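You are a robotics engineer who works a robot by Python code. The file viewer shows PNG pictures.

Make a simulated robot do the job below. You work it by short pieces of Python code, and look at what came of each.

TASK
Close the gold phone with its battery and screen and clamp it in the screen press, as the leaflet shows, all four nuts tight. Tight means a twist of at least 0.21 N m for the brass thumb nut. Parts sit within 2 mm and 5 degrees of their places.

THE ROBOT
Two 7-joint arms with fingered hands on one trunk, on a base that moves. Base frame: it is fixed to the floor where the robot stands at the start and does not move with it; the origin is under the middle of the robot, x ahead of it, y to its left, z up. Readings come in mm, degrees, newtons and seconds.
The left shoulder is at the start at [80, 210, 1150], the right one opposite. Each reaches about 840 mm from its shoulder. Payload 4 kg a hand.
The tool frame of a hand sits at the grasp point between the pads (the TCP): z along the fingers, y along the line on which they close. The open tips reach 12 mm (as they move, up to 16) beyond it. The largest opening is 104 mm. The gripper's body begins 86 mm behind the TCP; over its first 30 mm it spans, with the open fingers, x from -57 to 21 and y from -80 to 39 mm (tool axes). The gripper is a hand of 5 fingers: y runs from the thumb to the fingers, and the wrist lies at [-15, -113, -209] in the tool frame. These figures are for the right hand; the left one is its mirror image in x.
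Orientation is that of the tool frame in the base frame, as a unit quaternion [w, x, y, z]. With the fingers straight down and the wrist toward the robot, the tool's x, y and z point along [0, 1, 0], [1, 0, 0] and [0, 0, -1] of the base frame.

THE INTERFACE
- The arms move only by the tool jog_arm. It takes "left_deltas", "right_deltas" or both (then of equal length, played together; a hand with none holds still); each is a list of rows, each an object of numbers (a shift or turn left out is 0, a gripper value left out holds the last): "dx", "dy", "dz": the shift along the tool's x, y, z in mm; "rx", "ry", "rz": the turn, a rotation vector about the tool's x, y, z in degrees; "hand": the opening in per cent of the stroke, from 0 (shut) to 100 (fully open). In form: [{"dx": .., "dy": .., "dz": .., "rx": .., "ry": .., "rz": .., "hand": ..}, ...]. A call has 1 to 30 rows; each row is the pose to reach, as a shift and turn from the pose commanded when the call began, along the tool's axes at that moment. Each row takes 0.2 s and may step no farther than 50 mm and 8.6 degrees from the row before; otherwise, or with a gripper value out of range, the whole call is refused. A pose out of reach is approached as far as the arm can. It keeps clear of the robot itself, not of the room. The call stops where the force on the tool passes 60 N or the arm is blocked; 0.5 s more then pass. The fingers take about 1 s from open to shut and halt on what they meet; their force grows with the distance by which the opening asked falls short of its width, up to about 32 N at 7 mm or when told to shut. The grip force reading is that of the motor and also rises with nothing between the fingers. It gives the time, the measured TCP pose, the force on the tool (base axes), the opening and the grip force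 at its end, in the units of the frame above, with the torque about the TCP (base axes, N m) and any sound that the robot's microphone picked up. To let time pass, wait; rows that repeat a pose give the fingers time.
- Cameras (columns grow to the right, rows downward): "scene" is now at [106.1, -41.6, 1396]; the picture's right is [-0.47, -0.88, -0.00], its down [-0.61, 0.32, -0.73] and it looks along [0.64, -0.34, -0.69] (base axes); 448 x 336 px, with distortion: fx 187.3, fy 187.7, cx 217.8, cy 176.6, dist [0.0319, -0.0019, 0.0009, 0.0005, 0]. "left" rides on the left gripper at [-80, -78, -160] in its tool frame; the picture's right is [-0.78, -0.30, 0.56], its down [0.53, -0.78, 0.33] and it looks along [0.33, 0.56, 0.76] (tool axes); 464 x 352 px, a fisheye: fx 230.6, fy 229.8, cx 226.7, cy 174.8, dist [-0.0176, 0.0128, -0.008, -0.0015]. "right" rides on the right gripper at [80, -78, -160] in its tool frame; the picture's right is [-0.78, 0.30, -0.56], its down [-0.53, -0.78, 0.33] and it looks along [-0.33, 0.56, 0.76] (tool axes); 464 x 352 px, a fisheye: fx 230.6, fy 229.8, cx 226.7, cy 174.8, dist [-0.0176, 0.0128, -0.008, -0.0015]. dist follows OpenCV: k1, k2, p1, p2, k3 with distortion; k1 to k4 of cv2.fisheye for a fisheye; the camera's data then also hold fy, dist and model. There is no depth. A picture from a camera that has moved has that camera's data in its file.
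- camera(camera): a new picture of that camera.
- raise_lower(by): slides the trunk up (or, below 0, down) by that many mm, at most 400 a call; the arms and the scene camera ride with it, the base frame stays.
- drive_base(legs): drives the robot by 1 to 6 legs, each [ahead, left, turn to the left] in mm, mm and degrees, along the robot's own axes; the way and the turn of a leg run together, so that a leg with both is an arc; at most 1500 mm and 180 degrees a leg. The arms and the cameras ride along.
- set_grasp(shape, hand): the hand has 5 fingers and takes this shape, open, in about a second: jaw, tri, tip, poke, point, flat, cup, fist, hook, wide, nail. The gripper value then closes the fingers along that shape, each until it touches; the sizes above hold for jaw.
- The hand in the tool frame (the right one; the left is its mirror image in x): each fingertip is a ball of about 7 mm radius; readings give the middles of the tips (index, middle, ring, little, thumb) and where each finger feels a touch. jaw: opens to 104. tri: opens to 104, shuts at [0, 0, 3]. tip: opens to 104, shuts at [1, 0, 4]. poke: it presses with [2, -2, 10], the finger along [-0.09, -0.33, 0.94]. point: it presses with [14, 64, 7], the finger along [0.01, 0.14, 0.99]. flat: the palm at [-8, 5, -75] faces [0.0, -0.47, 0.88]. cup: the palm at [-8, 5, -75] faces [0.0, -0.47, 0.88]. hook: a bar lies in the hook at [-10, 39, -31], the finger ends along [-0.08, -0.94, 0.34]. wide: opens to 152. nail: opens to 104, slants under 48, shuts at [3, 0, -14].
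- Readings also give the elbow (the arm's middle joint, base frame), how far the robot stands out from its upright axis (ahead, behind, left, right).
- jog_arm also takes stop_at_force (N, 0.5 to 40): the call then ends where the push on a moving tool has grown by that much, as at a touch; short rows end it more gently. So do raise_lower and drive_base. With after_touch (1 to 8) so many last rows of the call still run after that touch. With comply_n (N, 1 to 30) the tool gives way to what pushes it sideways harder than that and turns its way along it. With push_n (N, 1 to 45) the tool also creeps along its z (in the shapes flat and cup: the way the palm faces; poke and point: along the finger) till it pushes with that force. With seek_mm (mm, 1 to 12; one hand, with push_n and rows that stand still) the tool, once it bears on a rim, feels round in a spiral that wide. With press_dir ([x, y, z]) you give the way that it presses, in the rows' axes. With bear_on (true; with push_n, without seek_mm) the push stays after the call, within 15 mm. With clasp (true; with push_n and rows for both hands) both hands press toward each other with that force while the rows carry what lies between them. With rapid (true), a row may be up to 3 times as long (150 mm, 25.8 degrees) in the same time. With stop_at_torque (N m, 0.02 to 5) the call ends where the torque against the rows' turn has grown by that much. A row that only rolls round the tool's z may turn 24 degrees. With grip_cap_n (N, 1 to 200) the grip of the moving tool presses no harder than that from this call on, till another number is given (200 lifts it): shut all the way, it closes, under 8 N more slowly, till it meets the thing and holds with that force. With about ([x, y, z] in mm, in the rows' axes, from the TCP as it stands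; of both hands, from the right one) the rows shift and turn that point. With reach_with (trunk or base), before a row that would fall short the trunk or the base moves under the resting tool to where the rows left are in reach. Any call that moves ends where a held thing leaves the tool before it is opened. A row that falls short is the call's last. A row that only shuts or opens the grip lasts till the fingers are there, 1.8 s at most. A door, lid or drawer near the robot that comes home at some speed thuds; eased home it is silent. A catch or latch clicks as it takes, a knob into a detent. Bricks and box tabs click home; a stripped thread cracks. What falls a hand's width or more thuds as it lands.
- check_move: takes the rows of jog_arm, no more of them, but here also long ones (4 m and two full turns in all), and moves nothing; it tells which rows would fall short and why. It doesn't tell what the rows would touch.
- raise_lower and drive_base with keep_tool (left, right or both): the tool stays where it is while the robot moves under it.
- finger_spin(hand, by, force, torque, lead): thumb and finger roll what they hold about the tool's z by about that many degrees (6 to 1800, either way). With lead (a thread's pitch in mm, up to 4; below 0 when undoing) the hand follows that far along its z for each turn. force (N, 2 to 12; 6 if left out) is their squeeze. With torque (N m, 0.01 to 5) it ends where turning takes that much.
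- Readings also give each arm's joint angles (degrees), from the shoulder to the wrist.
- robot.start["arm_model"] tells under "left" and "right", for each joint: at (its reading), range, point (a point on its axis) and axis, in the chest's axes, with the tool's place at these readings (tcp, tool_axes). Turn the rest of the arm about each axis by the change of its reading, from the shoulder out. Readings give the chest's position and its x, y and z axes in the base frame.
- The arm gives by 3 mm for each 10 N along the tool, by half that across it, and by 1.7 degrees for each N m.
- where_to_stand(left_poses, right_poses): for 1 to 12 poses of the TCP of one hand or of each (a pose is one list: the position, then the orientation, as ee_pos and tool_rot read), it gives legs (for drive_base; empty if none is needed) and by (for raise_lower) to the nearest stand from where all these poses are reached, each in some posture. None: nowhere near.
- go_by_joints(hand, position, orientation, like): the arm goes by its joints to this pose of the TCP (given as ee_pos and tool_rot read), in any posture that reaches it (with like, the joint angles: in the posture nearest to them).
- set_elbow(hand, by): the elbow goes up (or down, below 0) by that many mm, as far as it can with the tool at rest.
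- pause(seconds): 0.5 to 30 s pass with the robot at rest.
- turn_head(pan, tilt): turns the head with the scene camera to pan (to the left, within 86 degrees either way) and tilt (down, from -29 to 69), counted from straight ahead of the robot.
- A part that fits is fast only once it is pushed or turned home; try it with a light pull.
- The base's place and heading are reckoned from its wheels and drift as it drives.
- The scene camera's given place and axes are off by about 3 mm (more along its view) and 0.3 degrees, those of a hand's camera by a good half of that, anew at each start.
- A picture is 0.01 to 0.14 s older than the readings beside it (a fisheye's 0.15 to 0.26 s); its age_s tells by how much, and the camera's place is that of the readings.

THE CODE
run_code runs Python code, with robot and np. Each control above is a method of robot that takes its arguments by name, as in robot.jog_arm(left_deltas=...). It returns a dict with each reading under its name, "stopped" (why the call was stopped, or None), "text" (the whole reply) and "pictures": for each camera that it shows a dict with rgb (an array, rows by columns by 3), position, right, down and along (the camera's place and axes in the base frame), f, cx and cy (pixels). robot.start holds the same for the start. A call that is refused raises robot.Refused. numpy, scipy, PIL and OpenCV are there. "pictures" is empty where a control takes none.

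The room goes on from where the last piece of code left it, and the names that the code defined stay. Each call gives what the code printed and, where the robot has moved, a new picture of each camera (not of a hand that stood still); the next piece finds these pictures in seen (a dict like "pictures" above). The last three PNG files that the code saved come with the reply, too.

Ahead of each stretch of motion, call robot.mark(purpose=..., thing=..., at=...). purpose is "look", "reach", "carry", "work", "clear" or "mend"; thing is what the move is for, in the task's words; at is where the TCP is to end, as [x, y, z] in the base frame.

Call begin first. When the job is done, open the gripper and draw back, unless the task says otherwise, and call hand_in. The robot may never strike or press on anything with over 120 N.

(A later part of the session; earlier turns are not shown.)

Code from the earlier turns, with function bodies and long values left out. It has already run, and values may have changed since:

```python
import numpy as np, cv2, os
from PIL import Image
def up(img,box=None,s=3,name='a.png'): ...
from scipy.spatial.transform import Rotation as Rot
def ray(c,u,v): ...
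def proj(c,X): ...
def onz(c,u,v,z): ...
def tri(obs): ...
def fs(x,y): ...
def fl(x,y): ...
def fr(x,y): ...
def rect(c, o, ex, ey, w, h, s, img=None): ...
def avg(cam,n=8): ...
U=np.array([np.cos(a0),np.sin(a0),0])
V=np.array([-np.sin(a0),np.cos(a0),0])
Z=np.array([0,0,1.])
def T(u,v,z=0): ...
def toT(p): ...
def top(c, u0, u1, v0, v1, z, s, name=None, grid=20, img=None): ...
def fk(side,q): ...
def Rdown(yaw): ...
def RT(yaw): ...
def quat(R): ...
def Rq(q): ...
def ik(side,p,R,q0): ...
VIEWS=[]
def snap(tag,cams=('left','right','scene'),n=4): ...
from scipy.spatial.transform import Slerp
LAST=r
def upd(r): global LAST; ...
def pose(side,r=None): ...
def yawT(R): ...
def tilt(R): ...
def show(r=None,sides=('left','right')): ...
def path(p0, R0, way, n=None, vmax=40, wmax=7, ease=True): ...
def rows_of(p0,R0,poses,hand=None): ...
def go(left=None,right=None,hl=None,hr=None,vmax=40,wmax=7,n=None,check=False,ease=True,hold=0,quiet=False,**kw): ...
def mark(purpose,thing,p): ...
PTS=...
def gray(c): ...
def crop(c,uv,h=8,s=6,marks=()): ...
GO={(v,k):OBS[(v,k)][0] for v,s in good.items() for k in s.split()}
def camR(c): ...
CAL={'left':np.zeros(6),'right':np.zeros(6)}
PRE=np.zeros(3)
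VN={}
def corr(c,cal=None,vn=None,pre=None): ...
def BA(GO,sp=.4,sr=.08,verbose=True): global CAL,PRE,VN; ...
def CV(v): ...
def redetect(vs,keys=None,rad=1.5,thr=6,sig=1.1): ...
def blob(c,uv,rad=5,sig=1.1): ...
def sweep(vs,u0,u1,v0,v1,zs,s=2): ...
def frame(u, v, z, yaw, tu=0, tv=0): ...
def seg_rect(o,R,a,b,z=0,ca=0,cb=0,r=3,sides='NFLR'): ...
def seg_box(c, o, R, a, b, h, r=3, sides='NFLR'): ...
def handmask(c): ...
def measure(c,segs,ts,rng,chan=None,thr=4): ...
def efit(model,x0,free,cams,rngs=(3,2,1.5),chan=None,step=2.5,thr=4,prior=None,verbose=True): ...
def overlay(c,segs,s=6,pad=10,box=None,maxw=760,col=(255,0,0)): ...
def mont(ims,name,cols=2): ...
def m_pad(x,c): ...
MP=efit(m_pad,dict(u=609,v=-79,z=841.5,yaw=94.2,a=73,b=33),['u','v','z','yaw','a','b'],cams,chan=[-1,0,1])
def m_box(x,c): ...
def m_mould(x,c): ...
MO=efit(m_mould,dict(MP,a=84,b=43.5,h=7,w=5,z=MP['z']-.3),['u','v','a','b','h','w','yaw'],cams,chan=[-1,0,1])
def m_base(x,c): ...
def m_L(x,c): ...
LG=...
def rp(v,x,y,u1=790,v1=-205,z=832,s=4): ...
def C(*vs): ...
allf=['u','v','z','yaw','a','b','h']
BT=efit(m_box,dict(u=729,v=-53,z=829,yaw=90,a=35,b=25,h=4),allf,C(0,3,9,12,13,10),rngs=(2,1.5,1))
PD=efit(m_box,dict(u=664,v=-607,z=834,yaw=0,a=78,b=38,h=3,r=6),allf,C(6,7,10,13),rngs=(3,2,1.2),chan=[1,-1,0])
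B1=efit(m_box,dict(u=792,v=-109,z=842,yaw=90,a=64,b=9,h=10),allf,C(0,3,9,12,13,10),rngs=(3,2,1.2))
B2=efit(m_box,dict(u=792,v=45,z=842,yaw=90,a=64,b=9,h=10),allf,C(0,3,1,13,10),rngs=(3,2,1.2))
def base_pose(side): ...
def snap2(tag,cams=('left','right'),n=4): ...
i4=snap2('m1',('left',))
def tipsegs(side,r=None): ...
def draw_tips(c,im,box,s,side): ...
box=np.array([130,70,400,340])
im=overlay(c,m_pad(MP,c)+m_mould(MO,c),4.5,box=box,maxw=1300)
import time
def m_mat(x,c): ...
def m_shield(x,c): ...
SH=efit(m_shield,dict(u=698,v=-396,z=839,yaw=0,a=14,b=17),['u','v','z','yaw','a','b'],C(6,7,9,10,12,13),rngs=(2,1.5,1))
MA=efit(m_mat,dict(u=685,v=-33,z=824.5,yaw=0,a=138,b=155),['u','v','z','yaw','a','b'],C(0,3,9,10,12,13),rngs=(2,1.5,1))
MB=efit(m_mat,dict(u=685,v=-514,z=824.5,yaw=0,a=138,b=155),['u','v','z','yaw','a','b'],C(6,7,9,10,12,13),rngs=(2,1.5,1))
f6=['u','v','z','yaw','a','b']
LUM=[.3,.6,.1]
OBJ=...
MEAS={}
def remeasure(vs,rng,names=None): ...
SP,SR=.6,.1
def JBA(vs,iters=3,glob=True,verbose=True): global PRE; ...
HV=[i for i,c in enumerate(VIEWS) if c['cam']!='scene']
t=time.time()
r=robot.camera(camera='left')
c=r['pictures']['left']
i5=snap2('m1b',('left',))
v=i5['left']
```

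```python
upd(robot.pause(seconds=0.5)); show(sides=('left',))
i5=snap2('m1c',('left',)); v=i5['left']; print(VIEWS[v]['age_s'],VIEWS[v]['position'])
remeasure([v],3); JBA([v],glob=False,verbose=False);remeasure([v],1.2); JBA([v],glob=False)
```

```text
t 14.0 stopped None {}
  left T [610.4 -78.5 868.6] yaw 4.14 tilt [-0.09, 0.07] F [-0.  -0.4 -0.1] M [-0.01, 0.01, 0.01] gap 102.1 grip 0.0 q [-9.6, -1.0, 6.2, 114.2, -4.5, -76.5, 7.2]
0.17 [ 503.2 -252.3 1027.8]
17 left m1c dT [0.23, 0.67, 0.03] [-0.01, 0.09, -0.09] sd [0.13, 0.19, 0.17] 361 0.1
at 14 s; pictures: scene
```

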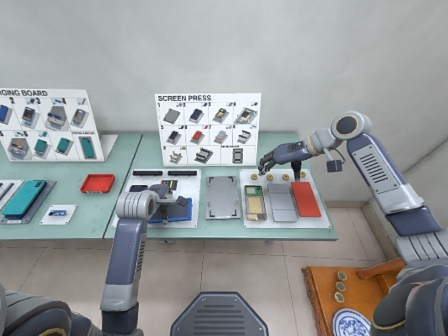

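```python
import inspect
i6=snap2('r_settled',('right',)); v=i6['right']
for i,c in enumerate(VIEWS): c['sp']=(.35,.07) if i in(0,1,17,v) else (1.5,.15)
_src_JBA=None
def JBA(vs,iters=3,glob=True,verbose=True,show_obj=True):
    global PRE
    names=[n for n in OBJ if any((v,n) in MEAS for v in vs)] if glob else []
    ks=sorted({k for v,k in GO if v in vs}) if glob else []
    idx={};N=0
    def add(key,n):
        nonlocal N; idx[key]=np.arange(N,N+n); N+=n
    if glob: add('left',6);add('right',6);add('pre',3)
    for v in vs: add(v,6); VN.setdefault(v,np.zeros(6))
    for n in names: add(('o',n),len(OBJ[n]['f']))
    for k in ks: add(('p',k),3)
    for it in range(iters):
        H=np.zeros((N,N));g=np.zeros(N); stat={}
        def acc(ii,J,r,w):
            H[np.ix_(ii,ii)]+=J.T@(J*w[:,None]); g[ii]+=J.T@(r*w)
        for v in vs:
            raw=VIEWS[v]; cam=raw['cam']; c0=corr(raw,CAL[cam],VN[v],PRE); e=1e-3; I=np.eye(6)*e
            cs=[corr(raw,CAL[cam],VN[v]+I[i],PRE) for i in range(6)]; ci=list(idx[v])
            if glob:
                cs+=[corr(raw,CAL[cam]+I[i],VN[v],PRE) for i in range(6)]; ci+=list(idx[cam])
                if raw['tag'] in('start','up'): cs+=[corr(raw,CAL[cam],VN[v],PRE+I[i,:3]) for i in range(3)]; ci+=list(idx['pre'])
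            for n,o in OBJ.items():
                if (v,n) not in MEAS: continue
                m,cp=MEAS[(v,n)]; i=m[:,0].astype(int)
                def XX(x):
                    sg=np.array([s[:2] for s in o['m'](x,cp)]); return sg[i,0]+m[:,1:2]*(sg[i,1]-sg[i,0])
                rr=lambda c,X:((proj(c,X)-m[:,2:4])*m[:,4:6]).sum(1)
                try:
                    X=XX(o['x']); r=rr(c0,X); J=[(rr(c,X)-r)/e for c in cs]; ii=list(ci)
                    if glob: J+=[(rr(c0,XX(dict(o['x'],**{k:o['x'][k]+e})))-r)/e for k in o['f']]; ii+=list(idx[('o',n)])
                except IndexError: continue
                J=np.array(J).T; J[np.abs(J)>200]=0
                acc(ii,J,r,1/(1+(r/.3)**2)/.45**2); stat.setdefault(v,[]).append(r)
            for (vv,k),uv in GO.items():
                if vv!=v: continue
                r=proj(c0,PTS[k])-uv; J=[(proj(c,PTS[k])-uv-r)/e for c in cs]; ii=list(ci)
                if glob: J+=[(proj(c0,PTS[k]+I[i,:3])-uv-r)/e for i in range(3)]; ii+=list(idx[('p',k)])
                acc(ii,np.array(J).T,r,np.ones(2)/(1+(r@r)/.6**2)/.2**2)
            sp,sr=raw.get('sp',(.35,.07))
            acc(list(idx[v]),np.eye(6),VN[v],1/np.r_[[sp]*3,[sr]*3]**2)
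        if glob:
            for s in CAL: acc(list(idx[s]),np.eye(6),CAL[s],1/np.r_[[1.8]*3,[.2]*3]**2)
            for n in names: H[idx[('o',n)],idx[('o',n)]]+=.05
            for k in ks: H[idx[('p',k)],idx[('p',k)]]+=.01
            H[idx['pre'],idx['pre']]+=1e-3
        d=-np.linalg.solve(H,g)
        for v in vs: VN[v]=VN[v]+d[idx[v]]
        if glob:
            for s in CAL: CAL[s]=CAL[s]+d[idx[s]]
            PRE=PRE+d[idx['pre']]
            for n in names:
                for k,dd in zip(OBJ[n]['f'],d[idx[('o',n)]]): OBJ[n]['x'][k]+=float(dd)
            for k in ks: PTS[k]=PTS[k]+d[idx[('p',k)]]
    if verbose:
        sd=np.sqrt(np.diag(np.linalg.inv(H)))
        if glob:
            for s in CAL: print(s,np.round(CAL[s],2).tolist(),np.round(sd[idx[s]],2).tolist())
        for v in (vs if verbose is True else vs[-verbose:]):
            r=np.concatenate(stat.get(v,[np.zeros(1)])); print(v,VIEWS[v]['cam'],VIEWS[v]['tag'],'dT',np.round(toT(VN[v][:3]),2).tolist(),np.round(VN[v][3:],2).tolist(),'sd',np.round(sd[idx[v]],2).tolist()[:3],len(r),round(float(np.median(abs(r))),2))
        if show_obj:
            for n in names:
                if show_obj is True or n in show_obj: print(n,{k:round(x,2) for k,x in OBJ[n]['x'].items()})
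def HVs(): return [i for i,c in enumerate(VIEWS) if c['cam']!='scene' and not c.get('drop')]
VIEWS[16]['drop']=True
remeasure([v],2.5); JBA([v],glob=False,verbose=False); redetect([17,v],['aNL','aNR','aFR','bNL','bFL','n1','n3'],thr=10,sig=1.3)
OBJ['bat']['ch']=[.1,.4,.5]
remeasure(HVs(),1.3); JBA(HVs(),4)
```

```text
left [1.16, -0.63, 1.46, -0.26, 0.13, 0.04] [0.74, 0.7, 0.58, 0.08, 0.08, 0.1]
right [2.36, 0.29, -1.26, -0.04, 0.19, -0.05] [0.77, 0.7, 0.78, 0.08, 0.07, 0.09]
0 left start dT [0.13, -0.01, -0.43] [0.04, 0.03, 0.02] sd [0.33, 0.33, 0.3] 327 0.09
1 right start dT [-0.05, -0.03, 0.19] [0.03, -0.05, -0.04] sd [0.33, 0.34, 0.33] 167 0.12
3 left up dT [-0.64, 0.24, 0.2] [-0.02, 0.01, 0.07] sd [0.86, 0.8, 0.55] 282 0.08
4 right up dT [-0.95, 0.46, 0.6] [0.04, 0.06, 0.09] sd [0.86, 1.0, 0.85] 185 0.1
6 left stand dT [0.03, -0.58, -0.89] [-0.09, -0.02, 0.0] sd [0.98, 0.82, 0.63] 237 0.08
7 right stand dT [0.22, -1.01, 0.93] [0.07, 0.02, -0.0] sd [1.04, 1.07, 0.93] 137 0.07
9 left mid dT [0.04, -0.6, 0.09] [0.03, -0.03, 0.06] sd [0.65, 0.5, 0.41] 280 0.08
10 right mid dT [-0.02, 0.4, 0.82] [-0.12, -0.07, 0.02] sd [0.66, 0.63, 0.56] 253 0.08
12 left hover dT [-0.84, -0.75, -0.28] [-0.08, -0.11, 0.13] sd [0.41, 0.41, 0.35] 346 0.07
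13 right hover dT [0.12, 0.12, -0.2] [-0.03, -0.04, 0.03] sd [0.53, 0.43, 0.42] 334 0.1
15 left m1 dT [0.2, -0.21, 2.28] [0.06, 0.03, -0.04] sd [0.36, 0.38, 0.35] 350 0.08
17 left m1c dT [-0.03, 0.1, 0.29] [-0.02, 0.03, -0.06] sd [0.31, 0.31, 0.29] 361 0.09
18 right r_settled dT [0.05, 0.04, -0.23] [-0.03, -0.02, 0.0] sd [0.33, 0.33, 0.31] 323 0.11
matA {'u': 685.19, 'v': -33.25, 'z': 824.81, 'yaw': -0.05, 'a': 137.71, 'b': 155.09}
matB {'u': 684.63, 'v': -514.27, 'z': 824.47, 'yaw': -0.06, 'a': 137.93, 'b': 155.61}
L {'u': 676.46, 'v': -279.67, 'z': 833.67, 'yaw': 2.44, 'a': 87.14, 'b': 45.99, 't': 3.43, 'h': 5.12}
mpad {'u': 608.99, 'v': -78.38, 'z': 841.59, 'yaw': 94.18, 'a': 73.7, 'b': 33.8}
mould {'u': 609.0, 'v': -78.2, 'z': 841.27, 'yaw': 94.36, 'a': 85.59, 'b': 44.79, 'h': 1.79, 'w': 3.05}
bat {'u': 731.94, 'v': -56.11, 'z': 828.45, 'yaw': 89.86, 'a': 33.57, 'b': 24.76, 'h': 3.91}
pad {'u': 663.66, 'v': -604.93, 'z': 838.27, 'yaw': -0.29, 'a': 78.05, 'b': 37.9, 'h': 3.34, 'r': 6}
bar1 {'u': 787.84, 'v': -108.32, 'z': 843.05, 'yaw': 89.86, 'a': 62.59, 'b': 9.66, 'h': 9.88}
bar2 {'u': 787.94, 'v': 41.78, 'z': 843.04, 'yaw': 90.0, 'a': 62.31, 'b': 9.53, 'h': 9.93}
shield {'u': 696.7, 'v': -397.13, 'z': 838.32, 'yaw': -0.35, 'a': 13.28, 'b': 16.25}
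at 14 s; pictures: none, as the robot has not moved
```

```python
OBJ.pop('mould'); 
def grip(side,val,n=1,**kw):
    r=upd(robot.jog_arm(**{side+'_deltas':[{'hand':val}]*n},**kw)); show(r,(side,)); print('  tips',r[side+'_fingertips'],{k:v for k,v in r.items() if 'touch' in k or 'feel' in k}); return r
mark('reach','blue mould',T(609,-78.3,844.3))
r=go(left=[(T(609,-78.3,844.3),RT(4.25))],vmax=12,stop_at_force=5)
if not r['stopped']:
    r=grip('left',70,grip_cap_n=20); print(r['text'])
```

```text
t 15.5 stopped None {}
  left T [608.9 -79.  843.8] yaw 4.71 tilt [-0.18, 0.14] F [0.5 0.4 0.6] M [-0.01, 0.0, 0.0] gap 102.1 grip 0.1 q [-9.7, -3.4, 5.9, 111.4, -5.0, -71.5, 8.5]
t 16.8 stopped None {}
  left T [608.6 -79.4 843.8] yaw 4.71 tilt [-0.32, -0.04] F [0.1 0.  0.7] M [0.04, 0.06, 0.04] gap 84.0 grip 20.6 q [-9.8, -3.3, 5.9, 111.4, -5.0, -71.7, 8.6]
  tips [[-8.8, 47.9, 4.8], [9.3, 48.9, 4.3], [25.2, -7.6, -60.5], [36.1, -8.5, -66.8], [0.0, -51.0, 3.0]] {'left_touch': [[-8.9, 44.0, 4.4], [9.2, 43.7, 5.0], None, None, [0.3, -45.9, 3.8]]}
time_s: 16.8
left_ee_pos: [586.7, -180.3, 843.8]
left_tool_rot: [-0.002, 0.737, 0.676, -0.002]
left_force: [0.1, 0.0, 0.7]
left_mean force: [0.25, -0.01, 0.28]
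left_wrist_torque: [0.04, 0.06, 0.04]
left_finger_gap: 84.0
left_grasp_force: 20.6
left_shape: tri
left_fingertips: [[-8.8, 47.9, 4.8], [9.3, 48.9, 4.3], [25.2, -7.6, -60.5], [36.1, -8.5, -66.8], [0.0, -51.0, 3.0]]
left_touch: [[-8.9, 44.0, 4.4], [9.2, 43.7, 5.0], -, -, [0.3, -45.9, 3.8]]
left_joint angles: [-9.8, -3.3, 5.9, 111.4, -5.0, -71.7, 8.6]
left_elbow: [203.4, -86.5, 943.3]
right_ee_pos: [576.3, -572.9, 975.9]
right_tool_rot: [0.001, 0.214, 0.977, 0.0]
right_force: [-0.4, -0.5, 0.3]
right_mean force: [0.14, 0.06, 0.08]
right_wrist_torque: [0.0, 0.03, 0.01]
right_finger_gap: 103.5
right_grasp_force: 0.1
right_shape: jaw
right_fingertips: [[5.9, 57.7, 3.4], [-10.4, 59.8, 4.0], [-27.7, 59.4, -0.2], [-43.2, 56.8, -18.4], [-0.5, -58.7, 1.2]]
right_joint angles: [53.1, 58.2, -64.3, 86.1, 84.1, -86.6, -51.4]
right_elbow: [266.1, -743.0, 1078.5]
left joints allow a turn about the tool's z of: [220.0, -200.0]
trunk travel left (down, up): [-616.0, 224.0]
robot x, y, heading: [123.6, -289.3, -9.7]
stands out: [558.0, 270.0, 284.0, 495.0]
chest position: [126.8, -296.0, 1241.5]
chest axes: [[0.9863, -0.165, -0.002], [0.165, 0.9863, 0.0006], [0.0019, -0.0009, 1.0]]
head pan, tilt: [0.1, 51.9]
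at 17 s; pictures: scene, left
```

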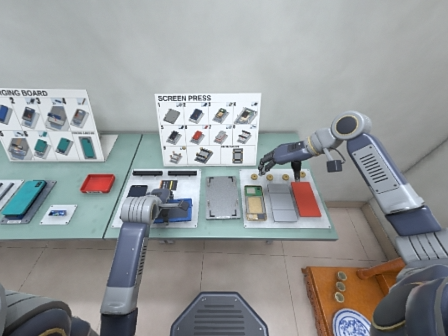

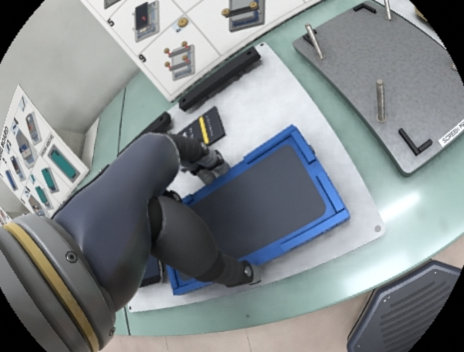

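```python
OBJ['mpad']['v1']=len(VIEWS)-1
def locate(v,verbose=True):
    remeasure([v],3); JBA([v],glob=False,verbose=False); remeasure([v],1.3); JBA([v],glob=False,verbose=verbose); return CV(v)
def true_tool(v):
    # tool pose from the self-located camera
    raw=VIEWS[v]; p,R=raw['tool']; c0=corr(raw,None,None); c1=CV(v)
    dR=camR(c1)@camR(c0).T
    return c1['position']+dR@(p-c0['position']),dR@R
def look(tag,cams=('left','right')):
    idx=snap2(tag,cams)
    for k,v in idx.items(): locate(v)
    return idx
i=look('mgrip',('left',)); v=i['left']
x=efit(m_pad,dict(OBJ['mpad']['x'],tu=0,tv=0),['u','v','yaw'],[CV(v)],chan=[-1,0,1])
p,R=true_tool(v); print('true tool',toT(p),yawT(R),tilt(R))
o,Ro=frame(x['u'],x['v'],x['z'],x['yaw']); print('mould in tool',R.T@(o-p),x['yaw']-yawT(R))
mark('carry','blue mould',T(676.5,-279.7,845))
W=[(T(609,-80,872),RT(4.5)),(T(622,-110,908),RT(-14)),(T(676.5,-279.7,908),RT(-87.5))]
print(go(left=W,check=True))
```

```text
19 left mgrip dT [-0.1, -0.09, -0.11] [0.03, 0.0, -0.08] sd [0.14, 0.16, 0.2] 239 0.08
{'u': 607.31, 'v': -78.58, 'z': 841.59, 'yaw': 93.78, 'a': 73.7, 'b': 33.8, 'tu': 0, 'tv': 0}
   per view n, med|r|: [(95, 0.22)]
true tool [608.6 -79.5 843.7] 4.629410764145764 [-0.3 -0. ]
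mould in tool [ 1.  -1.2  2.1] 89.15074575912912
every row is in reach
left fingertips at the last pose, as now bent (base frame): [[604.0, -435.0, 905.0], [622.0, -439.0, 905.0], [644.0, -385.0, 970.0], [655.0, -386.0, 976.0], [625.0, -338.0, 906.0]]
at 17 s; pictures: scene
```

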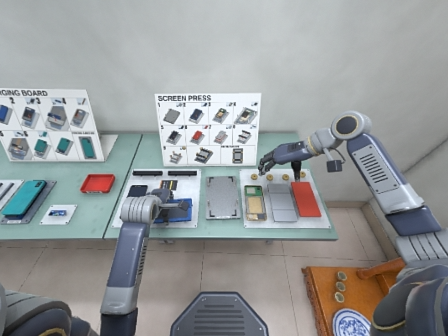

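```python
r=go(left=W+[(T(676,-280.5,893),RT(-86.8))],vmax=32,wmax=7,hold=1)
print(r['left_touch'])
i=look('mcarry'); vl,vr=i['left'],i['right']
p,R=true_tool(vl); print('true tool',toT(p),yawT(R),tilt(R))
x0=dict(OBJ['mpad']['x'],u=toT(p)[0]+1,v=toT(p)[1]+1.2,z=p[2]-2.1,yaw=yawT(R)+89.15,tu=0,tv=0)
x=efit(m_pad,x0,['u','v','z','yaw','tu','tv'],C(vl,vr),chan=[-1,0,1])
mont([overlay(c,m_pad(x,c)+m_L(OBJ['L']['x'],c),6,pad=15) for c in C(vl,vr)],'s.png')
```

```text
t 17.9 stopped stopped in row 4 (left hand): the held thing left the tool; the commanded pose is now the measured one {}
  left T [609.9 -80.7 871. ] yaw 3.16 tilt [0.48, 0.05] F [ 0.8 -0.3  0.1] M [-0.02, -0.04, -0.04] gap 69.8 grip 0.1 q [-9.6, -1.3, 6.0, 114.8, -3.9, -76.1, 6.2]
Traceback (most recent call last):
  File "code27", line 3, in <module>
    print(r['left_touch'])
          ~^^^^^^^^^^^^^^
KeyError: 'left_touch'
at 18 s; pictures: scene, left
```

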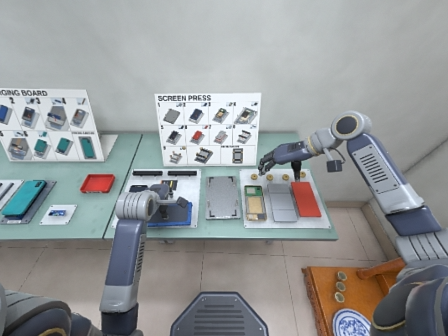

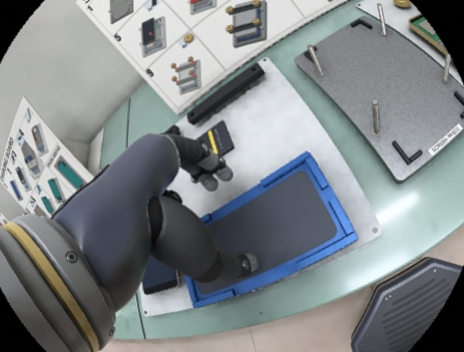

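```python
print(LAST['text'])
i=look('mslip'); vl,vr=i['left'],i['right']
x0=dict(OBJ['mpad']['x'],u=602,v=-78,yaw=93,tu=0,tv=0)
x=efit(m_pad,x0,['u','v','yaw'],C(vl,vr),chan=[-1,0,1],rngs=(6,4,3))
x=efit(m_pad,x,['u','v','z','yaw','tu','tv'],C(vl,vr),chan=[-1,0,1])
mont([overlay(c,m_pad(x,c),8,pad=25) for c in C(vl,vr)],'s.png')
c=CV(19); box=np.array([170,120,300,300]); im=overlay(c,m_pad(OBJ['mpad']['x'],c),7,box=box,maxw=1300); draw_tips(c,im,box,7,'left'); Image.fromarray(im).save('l.png')
```

```text
time_s: 17.9
left_ee_pos: [587.7, -181.8, 871.0]
left_tool_rot: [0.003, 0.746, 0.666, 0.003]
left_force: [0.7, -0.4, 0.1]
left_wrist_torque: [-0.02, -0.04, -0.04]
left_finger_gap: 69.8
left_grasp_force: 0.1
left_shape: tri
left_fingertips: [[-8.7, 42.9, 4.6], [9.2, 43.2, 4.3], [25.1, -8.3, -57.0], [36.7, -8.4, -63.0], [-0.3, -43.2, 2.9]]
left_joint angles: [-9.6, -1.3, 6.0, 114.8, -3.9, -76.1, 6.2]
left_elbow: [210.8, -93.3, 939.5]
right_ee_pos: [575.8, -571.9, 977.2]
right_tool_rot: [0.001, 0.214, 0.977, 0.0]
right_force: [0.8, -0.5, -0.1]
right_wrist_torque: [0.01, -0.02, -0.02]
right_finger_gap: 103.5
right_grasp_force: 0.2
right_shape: jaw
right_fingertips: [[5.9, 57.7, 3.4], [-10.4, 59.8, 4.0], [-27.7, 59.4, -0.2], [-43.2, 56.8, -18.4], [-0.5, -58.7, 1.2]]
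right_joint angles: [53.1, 58.2, -64.3, 86.1, 84.1, -86.7, -51.4]
right_elbow: [266.1, -743.0, 1078.5]
left joints allow a turn about the tool's z of: [220.0, -80.0]
trunk travel left (down, up): [-616.0, 224.0]
robot x, y, heading: [123.6, -289.3, -9.7]
stands out: [558.0, 270.0, 284.0, 495.0]
chest position: [126.5, -295.8, 1241.5]
chest axes: [[0.9863, -0.165, -0.0017], [0.165, 0.9863, 0.0004], [0.0017, -0.0007, 1.0]]
head pan, tilt: [0.1, 51.9]
stopped in row 4 (left hand): the held thing left the tool; the commanded pose is now the measured one
20 left mslip dT [-0.33, -1.0, -0.81] [-0.05, 0.22, -0.14] sd [0.18, 0.2, 0.22] 218 0.14
21 right mslip dT [0.52, -1.01, -0.53] [-0.11, -0.07, -0.04] sd [0.23, 0.2, 0.19] 279 0.15
{'u': 604.52, 'v': -78.84, 'z': 841.59, 'yaw': 92.97, 'a': 73.7, 'b': 33.8, 'tu': 0, 'tv': 0}
   per view n, med|r|: [(60, 0.22), (26, 0.13)]
{'u': 605.44, 'v': -78.79, 'z': 840.79, 'yaw': 93.25, 'a': 73.7, 'b': 33.8, 'tu': 1.08, 'tv': 0.73}
   per view n, med|r|: [(57, 0.26), (30, 0.25)]
at 18 s; pictures: s.png, l.png
```

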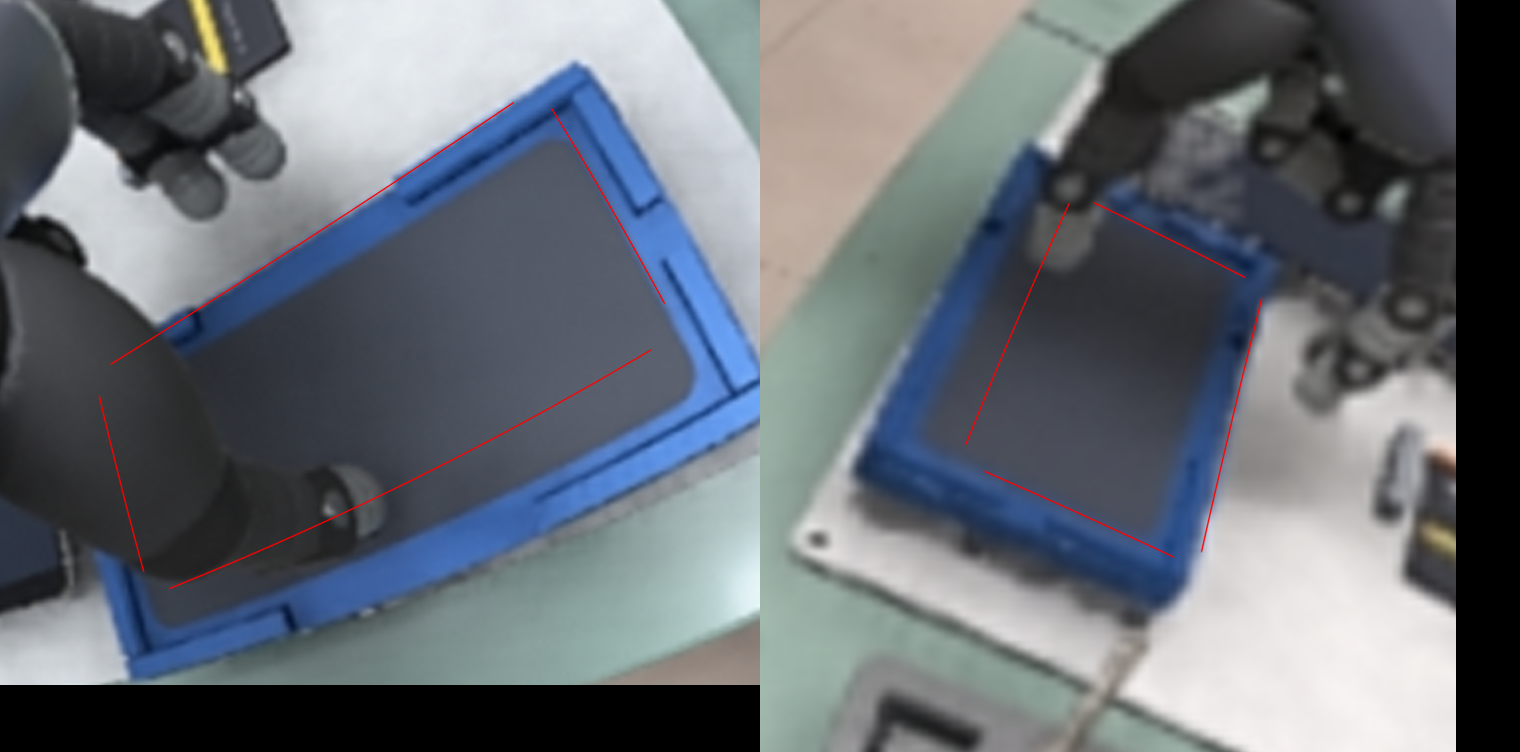

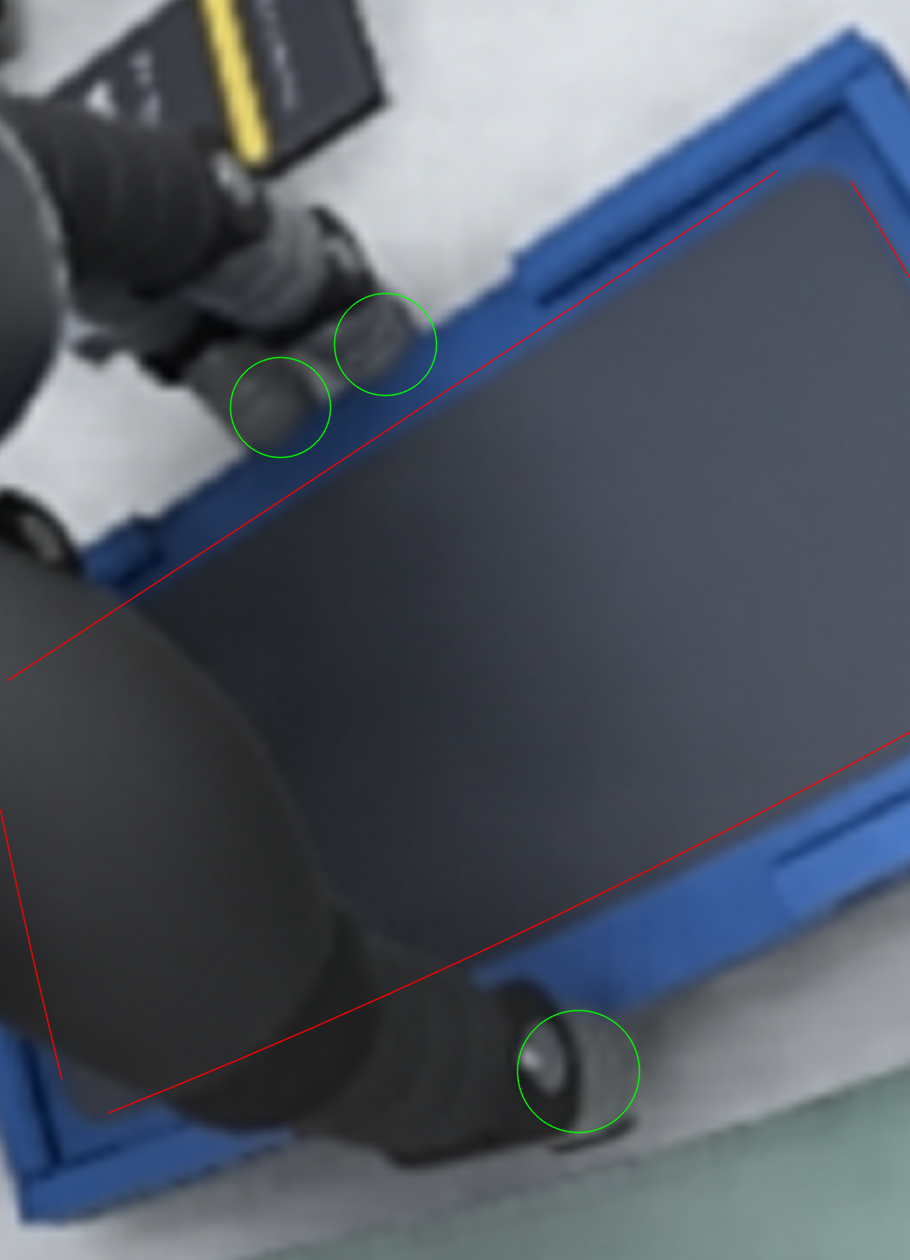

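```python
for v in (20,21): VIEWS[v]['sp']=(1.5,.2); locate(v)
x0=dict(OBJ['mpad']['x'],u=591,v=-80,yaw=94,tu=0,tv=0)
x=efit(m_pad,x0,['u','v','yaw'],C(vl,vr),chan=[-1,0,1],rngs=(4,3,2))
x=efit(m_pad,x,['u','v','z','yaw','tu','tv'],C(vl,vr),chan=[-1,0,1])
MP2=x
xm=dict(x,a=85.5,b=44.7,h=7,w=3.5,z=x['z']-.3)
mont([overlay(c,m_pad(x,c)+m_mould(xm,c),8,pad=12) for c in C(vl,vr)],'s.png')
up(VIEWS[21]['rgb'],(135,40,215,100),16,'r.png')
```

```text
20 left mslip dT [-0.12, -1.64, -0.43] [0.16, 0.31, -0.17] sd [0.26, 0.28, 0.36] 220 0.09
21 right mslip dT [0.55, -1.69, -0.98] [-0.01, -0.1, -0.01] sd [0.44, 0.28, 0.28] 281 0.1
{'u': 593.58, 'v': -79.4, 'z': 841.59, 'yaw': 92.26, 'a': 73.7, 'b': 33.8, 'tu': 0, 'tv': 0}
   per view n, med|r|: [(97, 0.08), (43, 0.07)]
{'u': 593.56, 'v': -79.4, 'z': 841.6, 'yaw': 92.24, 'a': 73.7, 'b': 33.8, 'tu': -0.4, 'tv': -0.0}
   per view n, med|r|: [(97, 0.05), (43, 0.06)]
at 18 s; pictures: s.png, r.png
```

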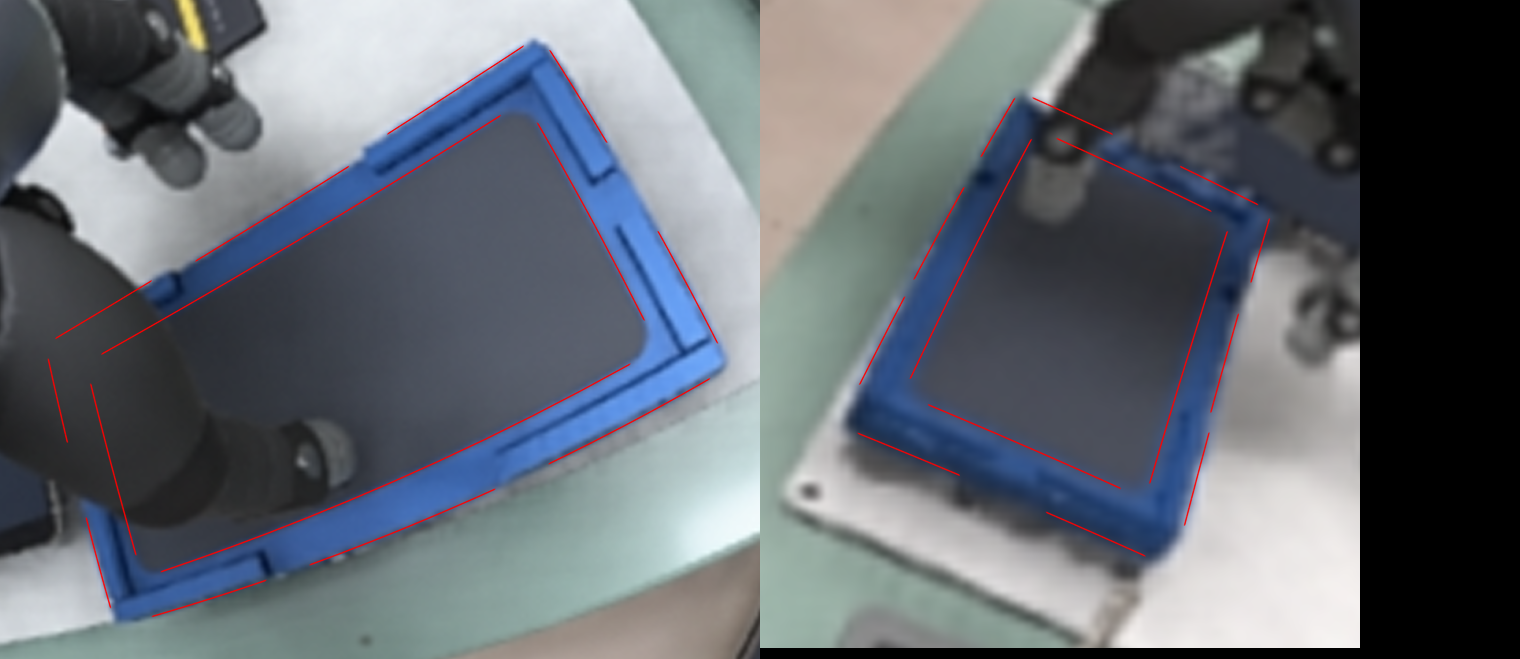

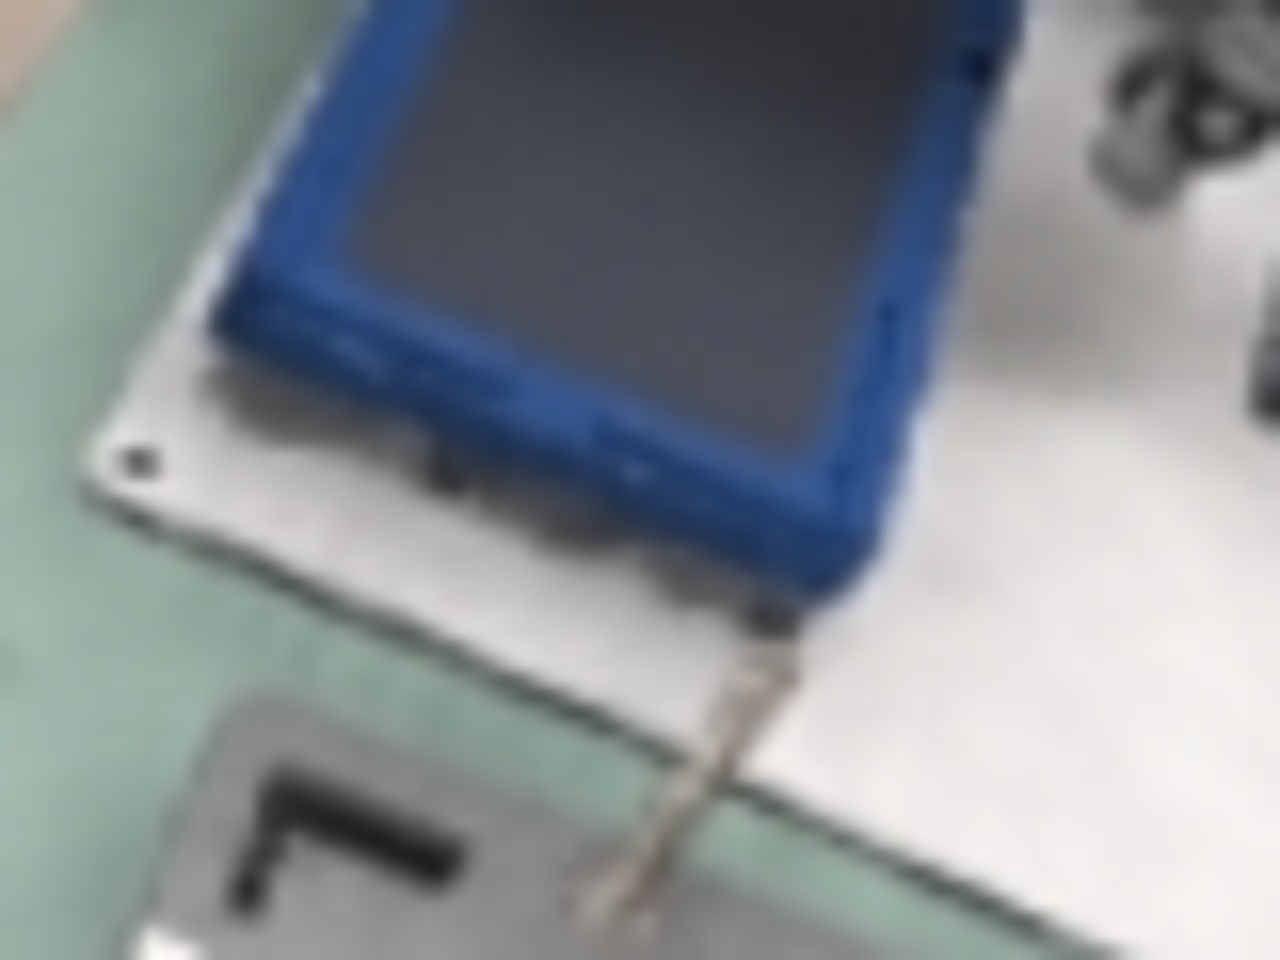

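```python
def Rx(d): return Rot.from_euler('x',d,degrees=True).as_matrix()
def Ry(d): return Rot.from_euler('y',d,degrees=True).as_matrix()
print(toT(onz(CV(21),135+447/16,40+478/16,826)),toT(onz(CV(21),135+775/16,40+620/16,826)))
Rg=RT(2.25)@Rx(-.9); pg=T(594.3,-79.0,841.6)
mark('mend','blue mould',pg)
r=go(left=[(T(594.3,-79,857),Rg)],vmax=8,n=5,hl=100)
r=go(left=[(pg,Rg)],vmax=10,stop_at_force=4,hold=1)
print(r['left_fingertips'])
i=look('m2',('left',))
```

```text
[ 590.5 -164.2  826. ] [ 636.9 -162.1  826. ]
t 19.3 stopped None {}
  left T [595.2 -79.1 856. ] yaw 2.11 tilt [0.79, 0.24] F [ 0.4  0.1 -0.6] M [0.01, 0.04, 0.03] gap 102.5 grip 0.1 q [-9.5, -6.1, 6.1, 115.7, -3.0, -71.8, 5.5]
t 20.4 stopped None {}
  left T [593.9 -80.9 841.1] yaw 2.11 tilt [0.68, -0.26] F [-0.3  0.   0.2] M [0.03, 0.0, -0.07] gap 102.5 grip 0.1 q [-9.4, -7.6, 6.1, 113.7, -2.5, -68.6, 5.8]
[[-8.7, 58.4, 3.3], [9.1, 58.8, 4.1], [24.6, -7.3, -54.6], [35.7, -8.4, -61.8], [-0.6, -59.3, 2.4]]
22 left m2 dT [-0.35, 0.11, 0.97] [-0.03, -0.14, 0.04] sd [0.2, 0.18, 0.24] 161 0.1
at 20 s; pictures: scene, left
```

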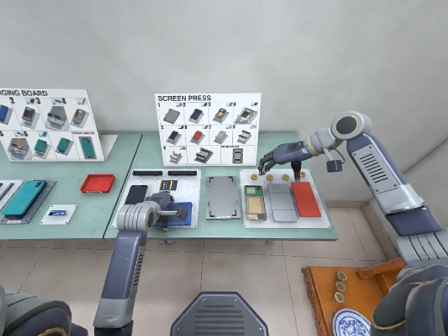

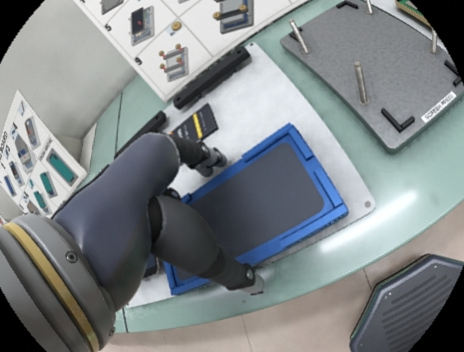

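```python
r=grip('left',70,grip_cap_n=14)
i=look('m2grip',('left',))
p,R=pose('left')
mark('carry','blue mould',T(676.5,-279.7,843))
r=go(left=[(p+12*Z,R)],vmax=5,hold=2); print(r.get('left_touch'),r.get('left_mean force'),r['left_fingertips'])
```

```text
t 21.7 stopped None {}
  left T [592.4 -81.6 841.5] yaw 2.11 tilt [0.68, -0.26] F [-1.1 -0.9 -0.5] M [0.0, 0.03, 0.0] gap 83.6 grip 14.0 q [-9.3, -7.6, 6.1, 113.9, -2.4, -68.6, 5.7]
  tips [[-7.8, 49.1, 4.0], [9.5, 49.6, 4.2], [25.5, -7.1, -61.1], [36.1, -7.6, -66.2], [0.1, -51.3, 3.4]] {'left_touch': [[-8.0, 44.2, 3.6], [9.3, 44.2, 3.9], None, None, [-0.4, -46.8, 2.0]]}
23 left m2grip dT [-0.52, -0.65, 0.43] [-0.06, -0.01, -0.02] sd [0.19, 0.18, 0.23] 159 0.08
t 23.2 stopped None {}
  left T [592.7 -79.5 853.9] yaw 2.11 tilt [0.68, -0.26] F [-0.3 -0.6 -3.3] M [0.0, -0.01, -0.02] gap 83.8 grip 14.1 q [-9.2, -6.7, 6.2, 115.7, -2.3, -71.3, 5.3]
[[-8.5, 44.0, 5.1], [9.4, 43.8, 3.9], None, None, [0.2, -46.2, 2.5]] [0.48, -0.05, -3.74] [[-8.0, 49.2, 4.3], [9.5, 49.6, 4.2], [24.7, -4.7, -65.5], [37.0, -5.7, -70.3], [0.1, -51.3, 3.4]]
at 23 s; pictures: scene, left
```

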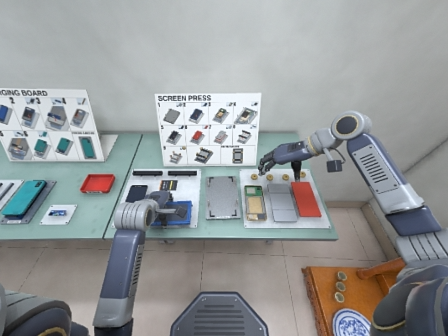

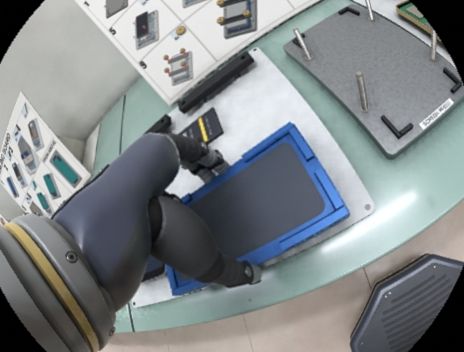

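```python
def pose_of(x): return frame(x['u'],x['v'],x['z'],x['yaw'],x.get('tu',0),x.get('tv',0))
def x_of(x,o,R):
    M=np.array([U,V,Z])@R; yaw,tv,tu=Rot.from_matrix(M).as_euler('ZYX',degrees=True); t=toT(o)
    y=dict(x); y.update(u=t[0],v=t[1],z=t[2],yaw=yaw,tu=tu,tv=tv); return y
def rel(p,R,o,Ro): return R.T@(o-p),R.T@Ro
def tool_for(relp,o,Ro):
    R=Ro@relp[1].T; return o-R@relp[0],R
P6=['u','v','z','yaw','tu','tv']
i=look('m2lift'); vl,vr=i['left'],i['right']
x=efit(m_pad,dict(MP2,u=592,z=853.5),P6,C(vl,vr),chan=[-1,0,1])
p,R=true_tool(vl); RELM=rel(p,R,*pose_of(x)); print('true tool',toT(p),yawT(R),tilt(R),RELM[0])
Lx=OBJ['L']['x']
def goal(dz,z0=Lx['z']+8): return frame(Lx['u'],Lx['v'],z0+dz,Lx['yaw'])
pt,Rt=tool_for(RELM,*goal(52)); print(toT(pt),yawT(Rt),tilt(Rt))
p0,R0=pose('left')
Rm=Slerp([0,1],Rot.from_matrix([R0,Rt]))(.2).as_matrix()
W=[(p0+T(2,-4,22),R0),(T(612,-115,904),Rm),(pt+8*Z,Rt),(pt,Rt)]
r=go(left=W,vmax=24,wmax=5.5,hold=2); print(r.get('left_touch'))
```

```text
24 left m2lift dT [-0.64, -0.32, 0.07] [-0.01, 0.03, -0.05] sd [0.23, 0.18, 0.24] 177 0.09
25 right m2lift dT [0.27, 0.06, -0.0] [-0.0, -0.08, -0.0] sd [0.23, 0.2, 0.19] 279 0.11
{'u': 592.32, 'v': -79.64, 'z': 853.36, 'yaw': 91.55, 'a': 73.7, 'b': 33.8, 'tu': -1.07, 'tv': 1.24}
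   per view n, med|r|: [(95, 0.07), (41, 0.13)]
true tool [592.1 -79.9 853.9] 2.061356028909334 [ 0.6 -0.3] [0.2 0.3 0.6]
[ 676.2 -279.4  894.2] -87.05841418857801 [0.9 0.5]
t 27.9 stopped None {}
  left T [ 676.9 -279.7  895.1] yaw -87.00 tilt [1.22, 0.48] F [-0.6 -0.1 -4.1] M [0.0, -0.04, -0.02] gap 84.9 grip 14.8 q [-12.1, 36.7, -3.7, 72.6, 36.4, -93.7, -64.7]
[[-9.6, 44.5, 3.3], [9.3, 44.4, 3.7], None, None, [-1.2, -45.5, 1.3]]
at 28 s; pictures: scene, left
```

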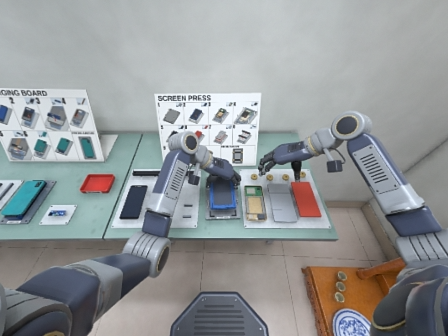

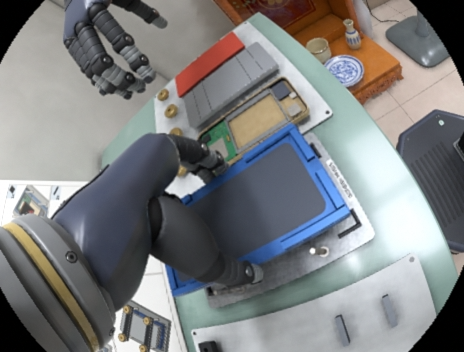

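```python
def hull_of(c,o,R,a,b,z0,z1,grow=2):
    pts=[]
    for z in(z0,z1):
        for s in seg_rect(o,R,a+grow,b+grow,z,r=0): pts.append(proj(c,np.linspace(s[0],s[1],8)))
    return cv2.convexHull(np.concatenate(pts).astype(np.float32))[:,0]
def hand_hull(c,side,r=None):
    r=r or c['read']; p,R=pose(side,r); sx=-1 if side=='left' else 1
    pts=[p+R@np.array([sx*x,y,z]) for x,y,z in [(14,-62,12),(-14,-62,12),(18,62,12),(-20,62,12),(24,74,-50),(-58,74,-50),(-58,-68,-90),(24,-68,-90),(24,40,-130),(-58,40,-130),(30,-160,-200),(-60,-160,-200),(30,-60,-240),(-60,-60,-240)]]
    pts=np.array(pts); 
    if ((pts-c['position'])@c['along']).min()<20: return None
    return cv2.convexHull(proj(c,pts).astype(np.float32))[:,0]
def look(tag,cams=('left','right'),occ=(),sp=(.6,.12)):
    idx=snap2(tag,cams)
    for k,v in idx.items():
        VIEWS[v]['sp']=sp; c=CV(v); ex=[hull_of(c,*a) for a in occ]
        h=hand_hull(c,'left' if k=='right' else 'right')
        if h is not None: ex.append(h)
        VIEWS[v]['extra']=ex; locate(v)
    return idx
def CN(*vs):
    out=[]
    for v in vs: c=dict(CV(v)); c['extra']=c.get('extra',[])[-1:] if hand_hull(c,'left' if c['cam']=='right' else 'right') is not None else []; out.append(c)
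    return out
def held(side,relp,r=None):
    p,R=pose(side,r); return p+R@relp[0],R@relp[1]
o,Ro=held('left',RELM)
i=look('mover',occ=[(o,Ro,86,45,-8,4)]); vl,vr=i['left'],i['right']
for v in (vl,vr): redetect([v],['aNL','aNR','aFR','bNL','bFL','bNR','n3','n4'],thr=12,sig=1.3)
x=efit(m_pad,x_of(MP2,o,Ro),P6,CN(vl,vr),chan=[-1,0,1])
p,R=true_tool(vl); print('true tool',toT(p),yawT(R),tilt(R),rel(p,R,*pose_of(x))[0])
def allsegs(c,v): return sum([o['m'](o['x'],c) for n,o in OBJ.items() if o['v0']<=v<=o['v1']],[])
mont([overlay(CV(v),m_pad(x,CV(v))+allsegs(CV(v),v),4,box=b,maxw=900) for v,b in((vl,(150,20,450,350)),(vr,(60,10,280,350)))],'s.png')
```

```text
26 left mover dT [-0.79, 0.51, 0.14] [-0.07, 0.04, -0.12] sd [0.31, 0.18, 0.32] 155 0.14
27 right mover dT [-0.25, -0.11, -0.36] [0.1, -0.04, 0.11] sd [0.37, 0.31, 0.25] 199 0.09
{'u': 676.03, 'v': -278.75, 'z': 893.46, 'yaw': 3.19, 'a': 73.7, 'b': 33.8, 'tu': -0.04, 'tv': -1.78}
   per view n, med|r|: [(97, 0.07), (32, 0.08)]
true tool [ 675.9 -279.6  895.3] -87.11467834068637 [1.2 0.4] [ 0.2 -0.8  1.8]
at 28 s; pictures: s.png
```

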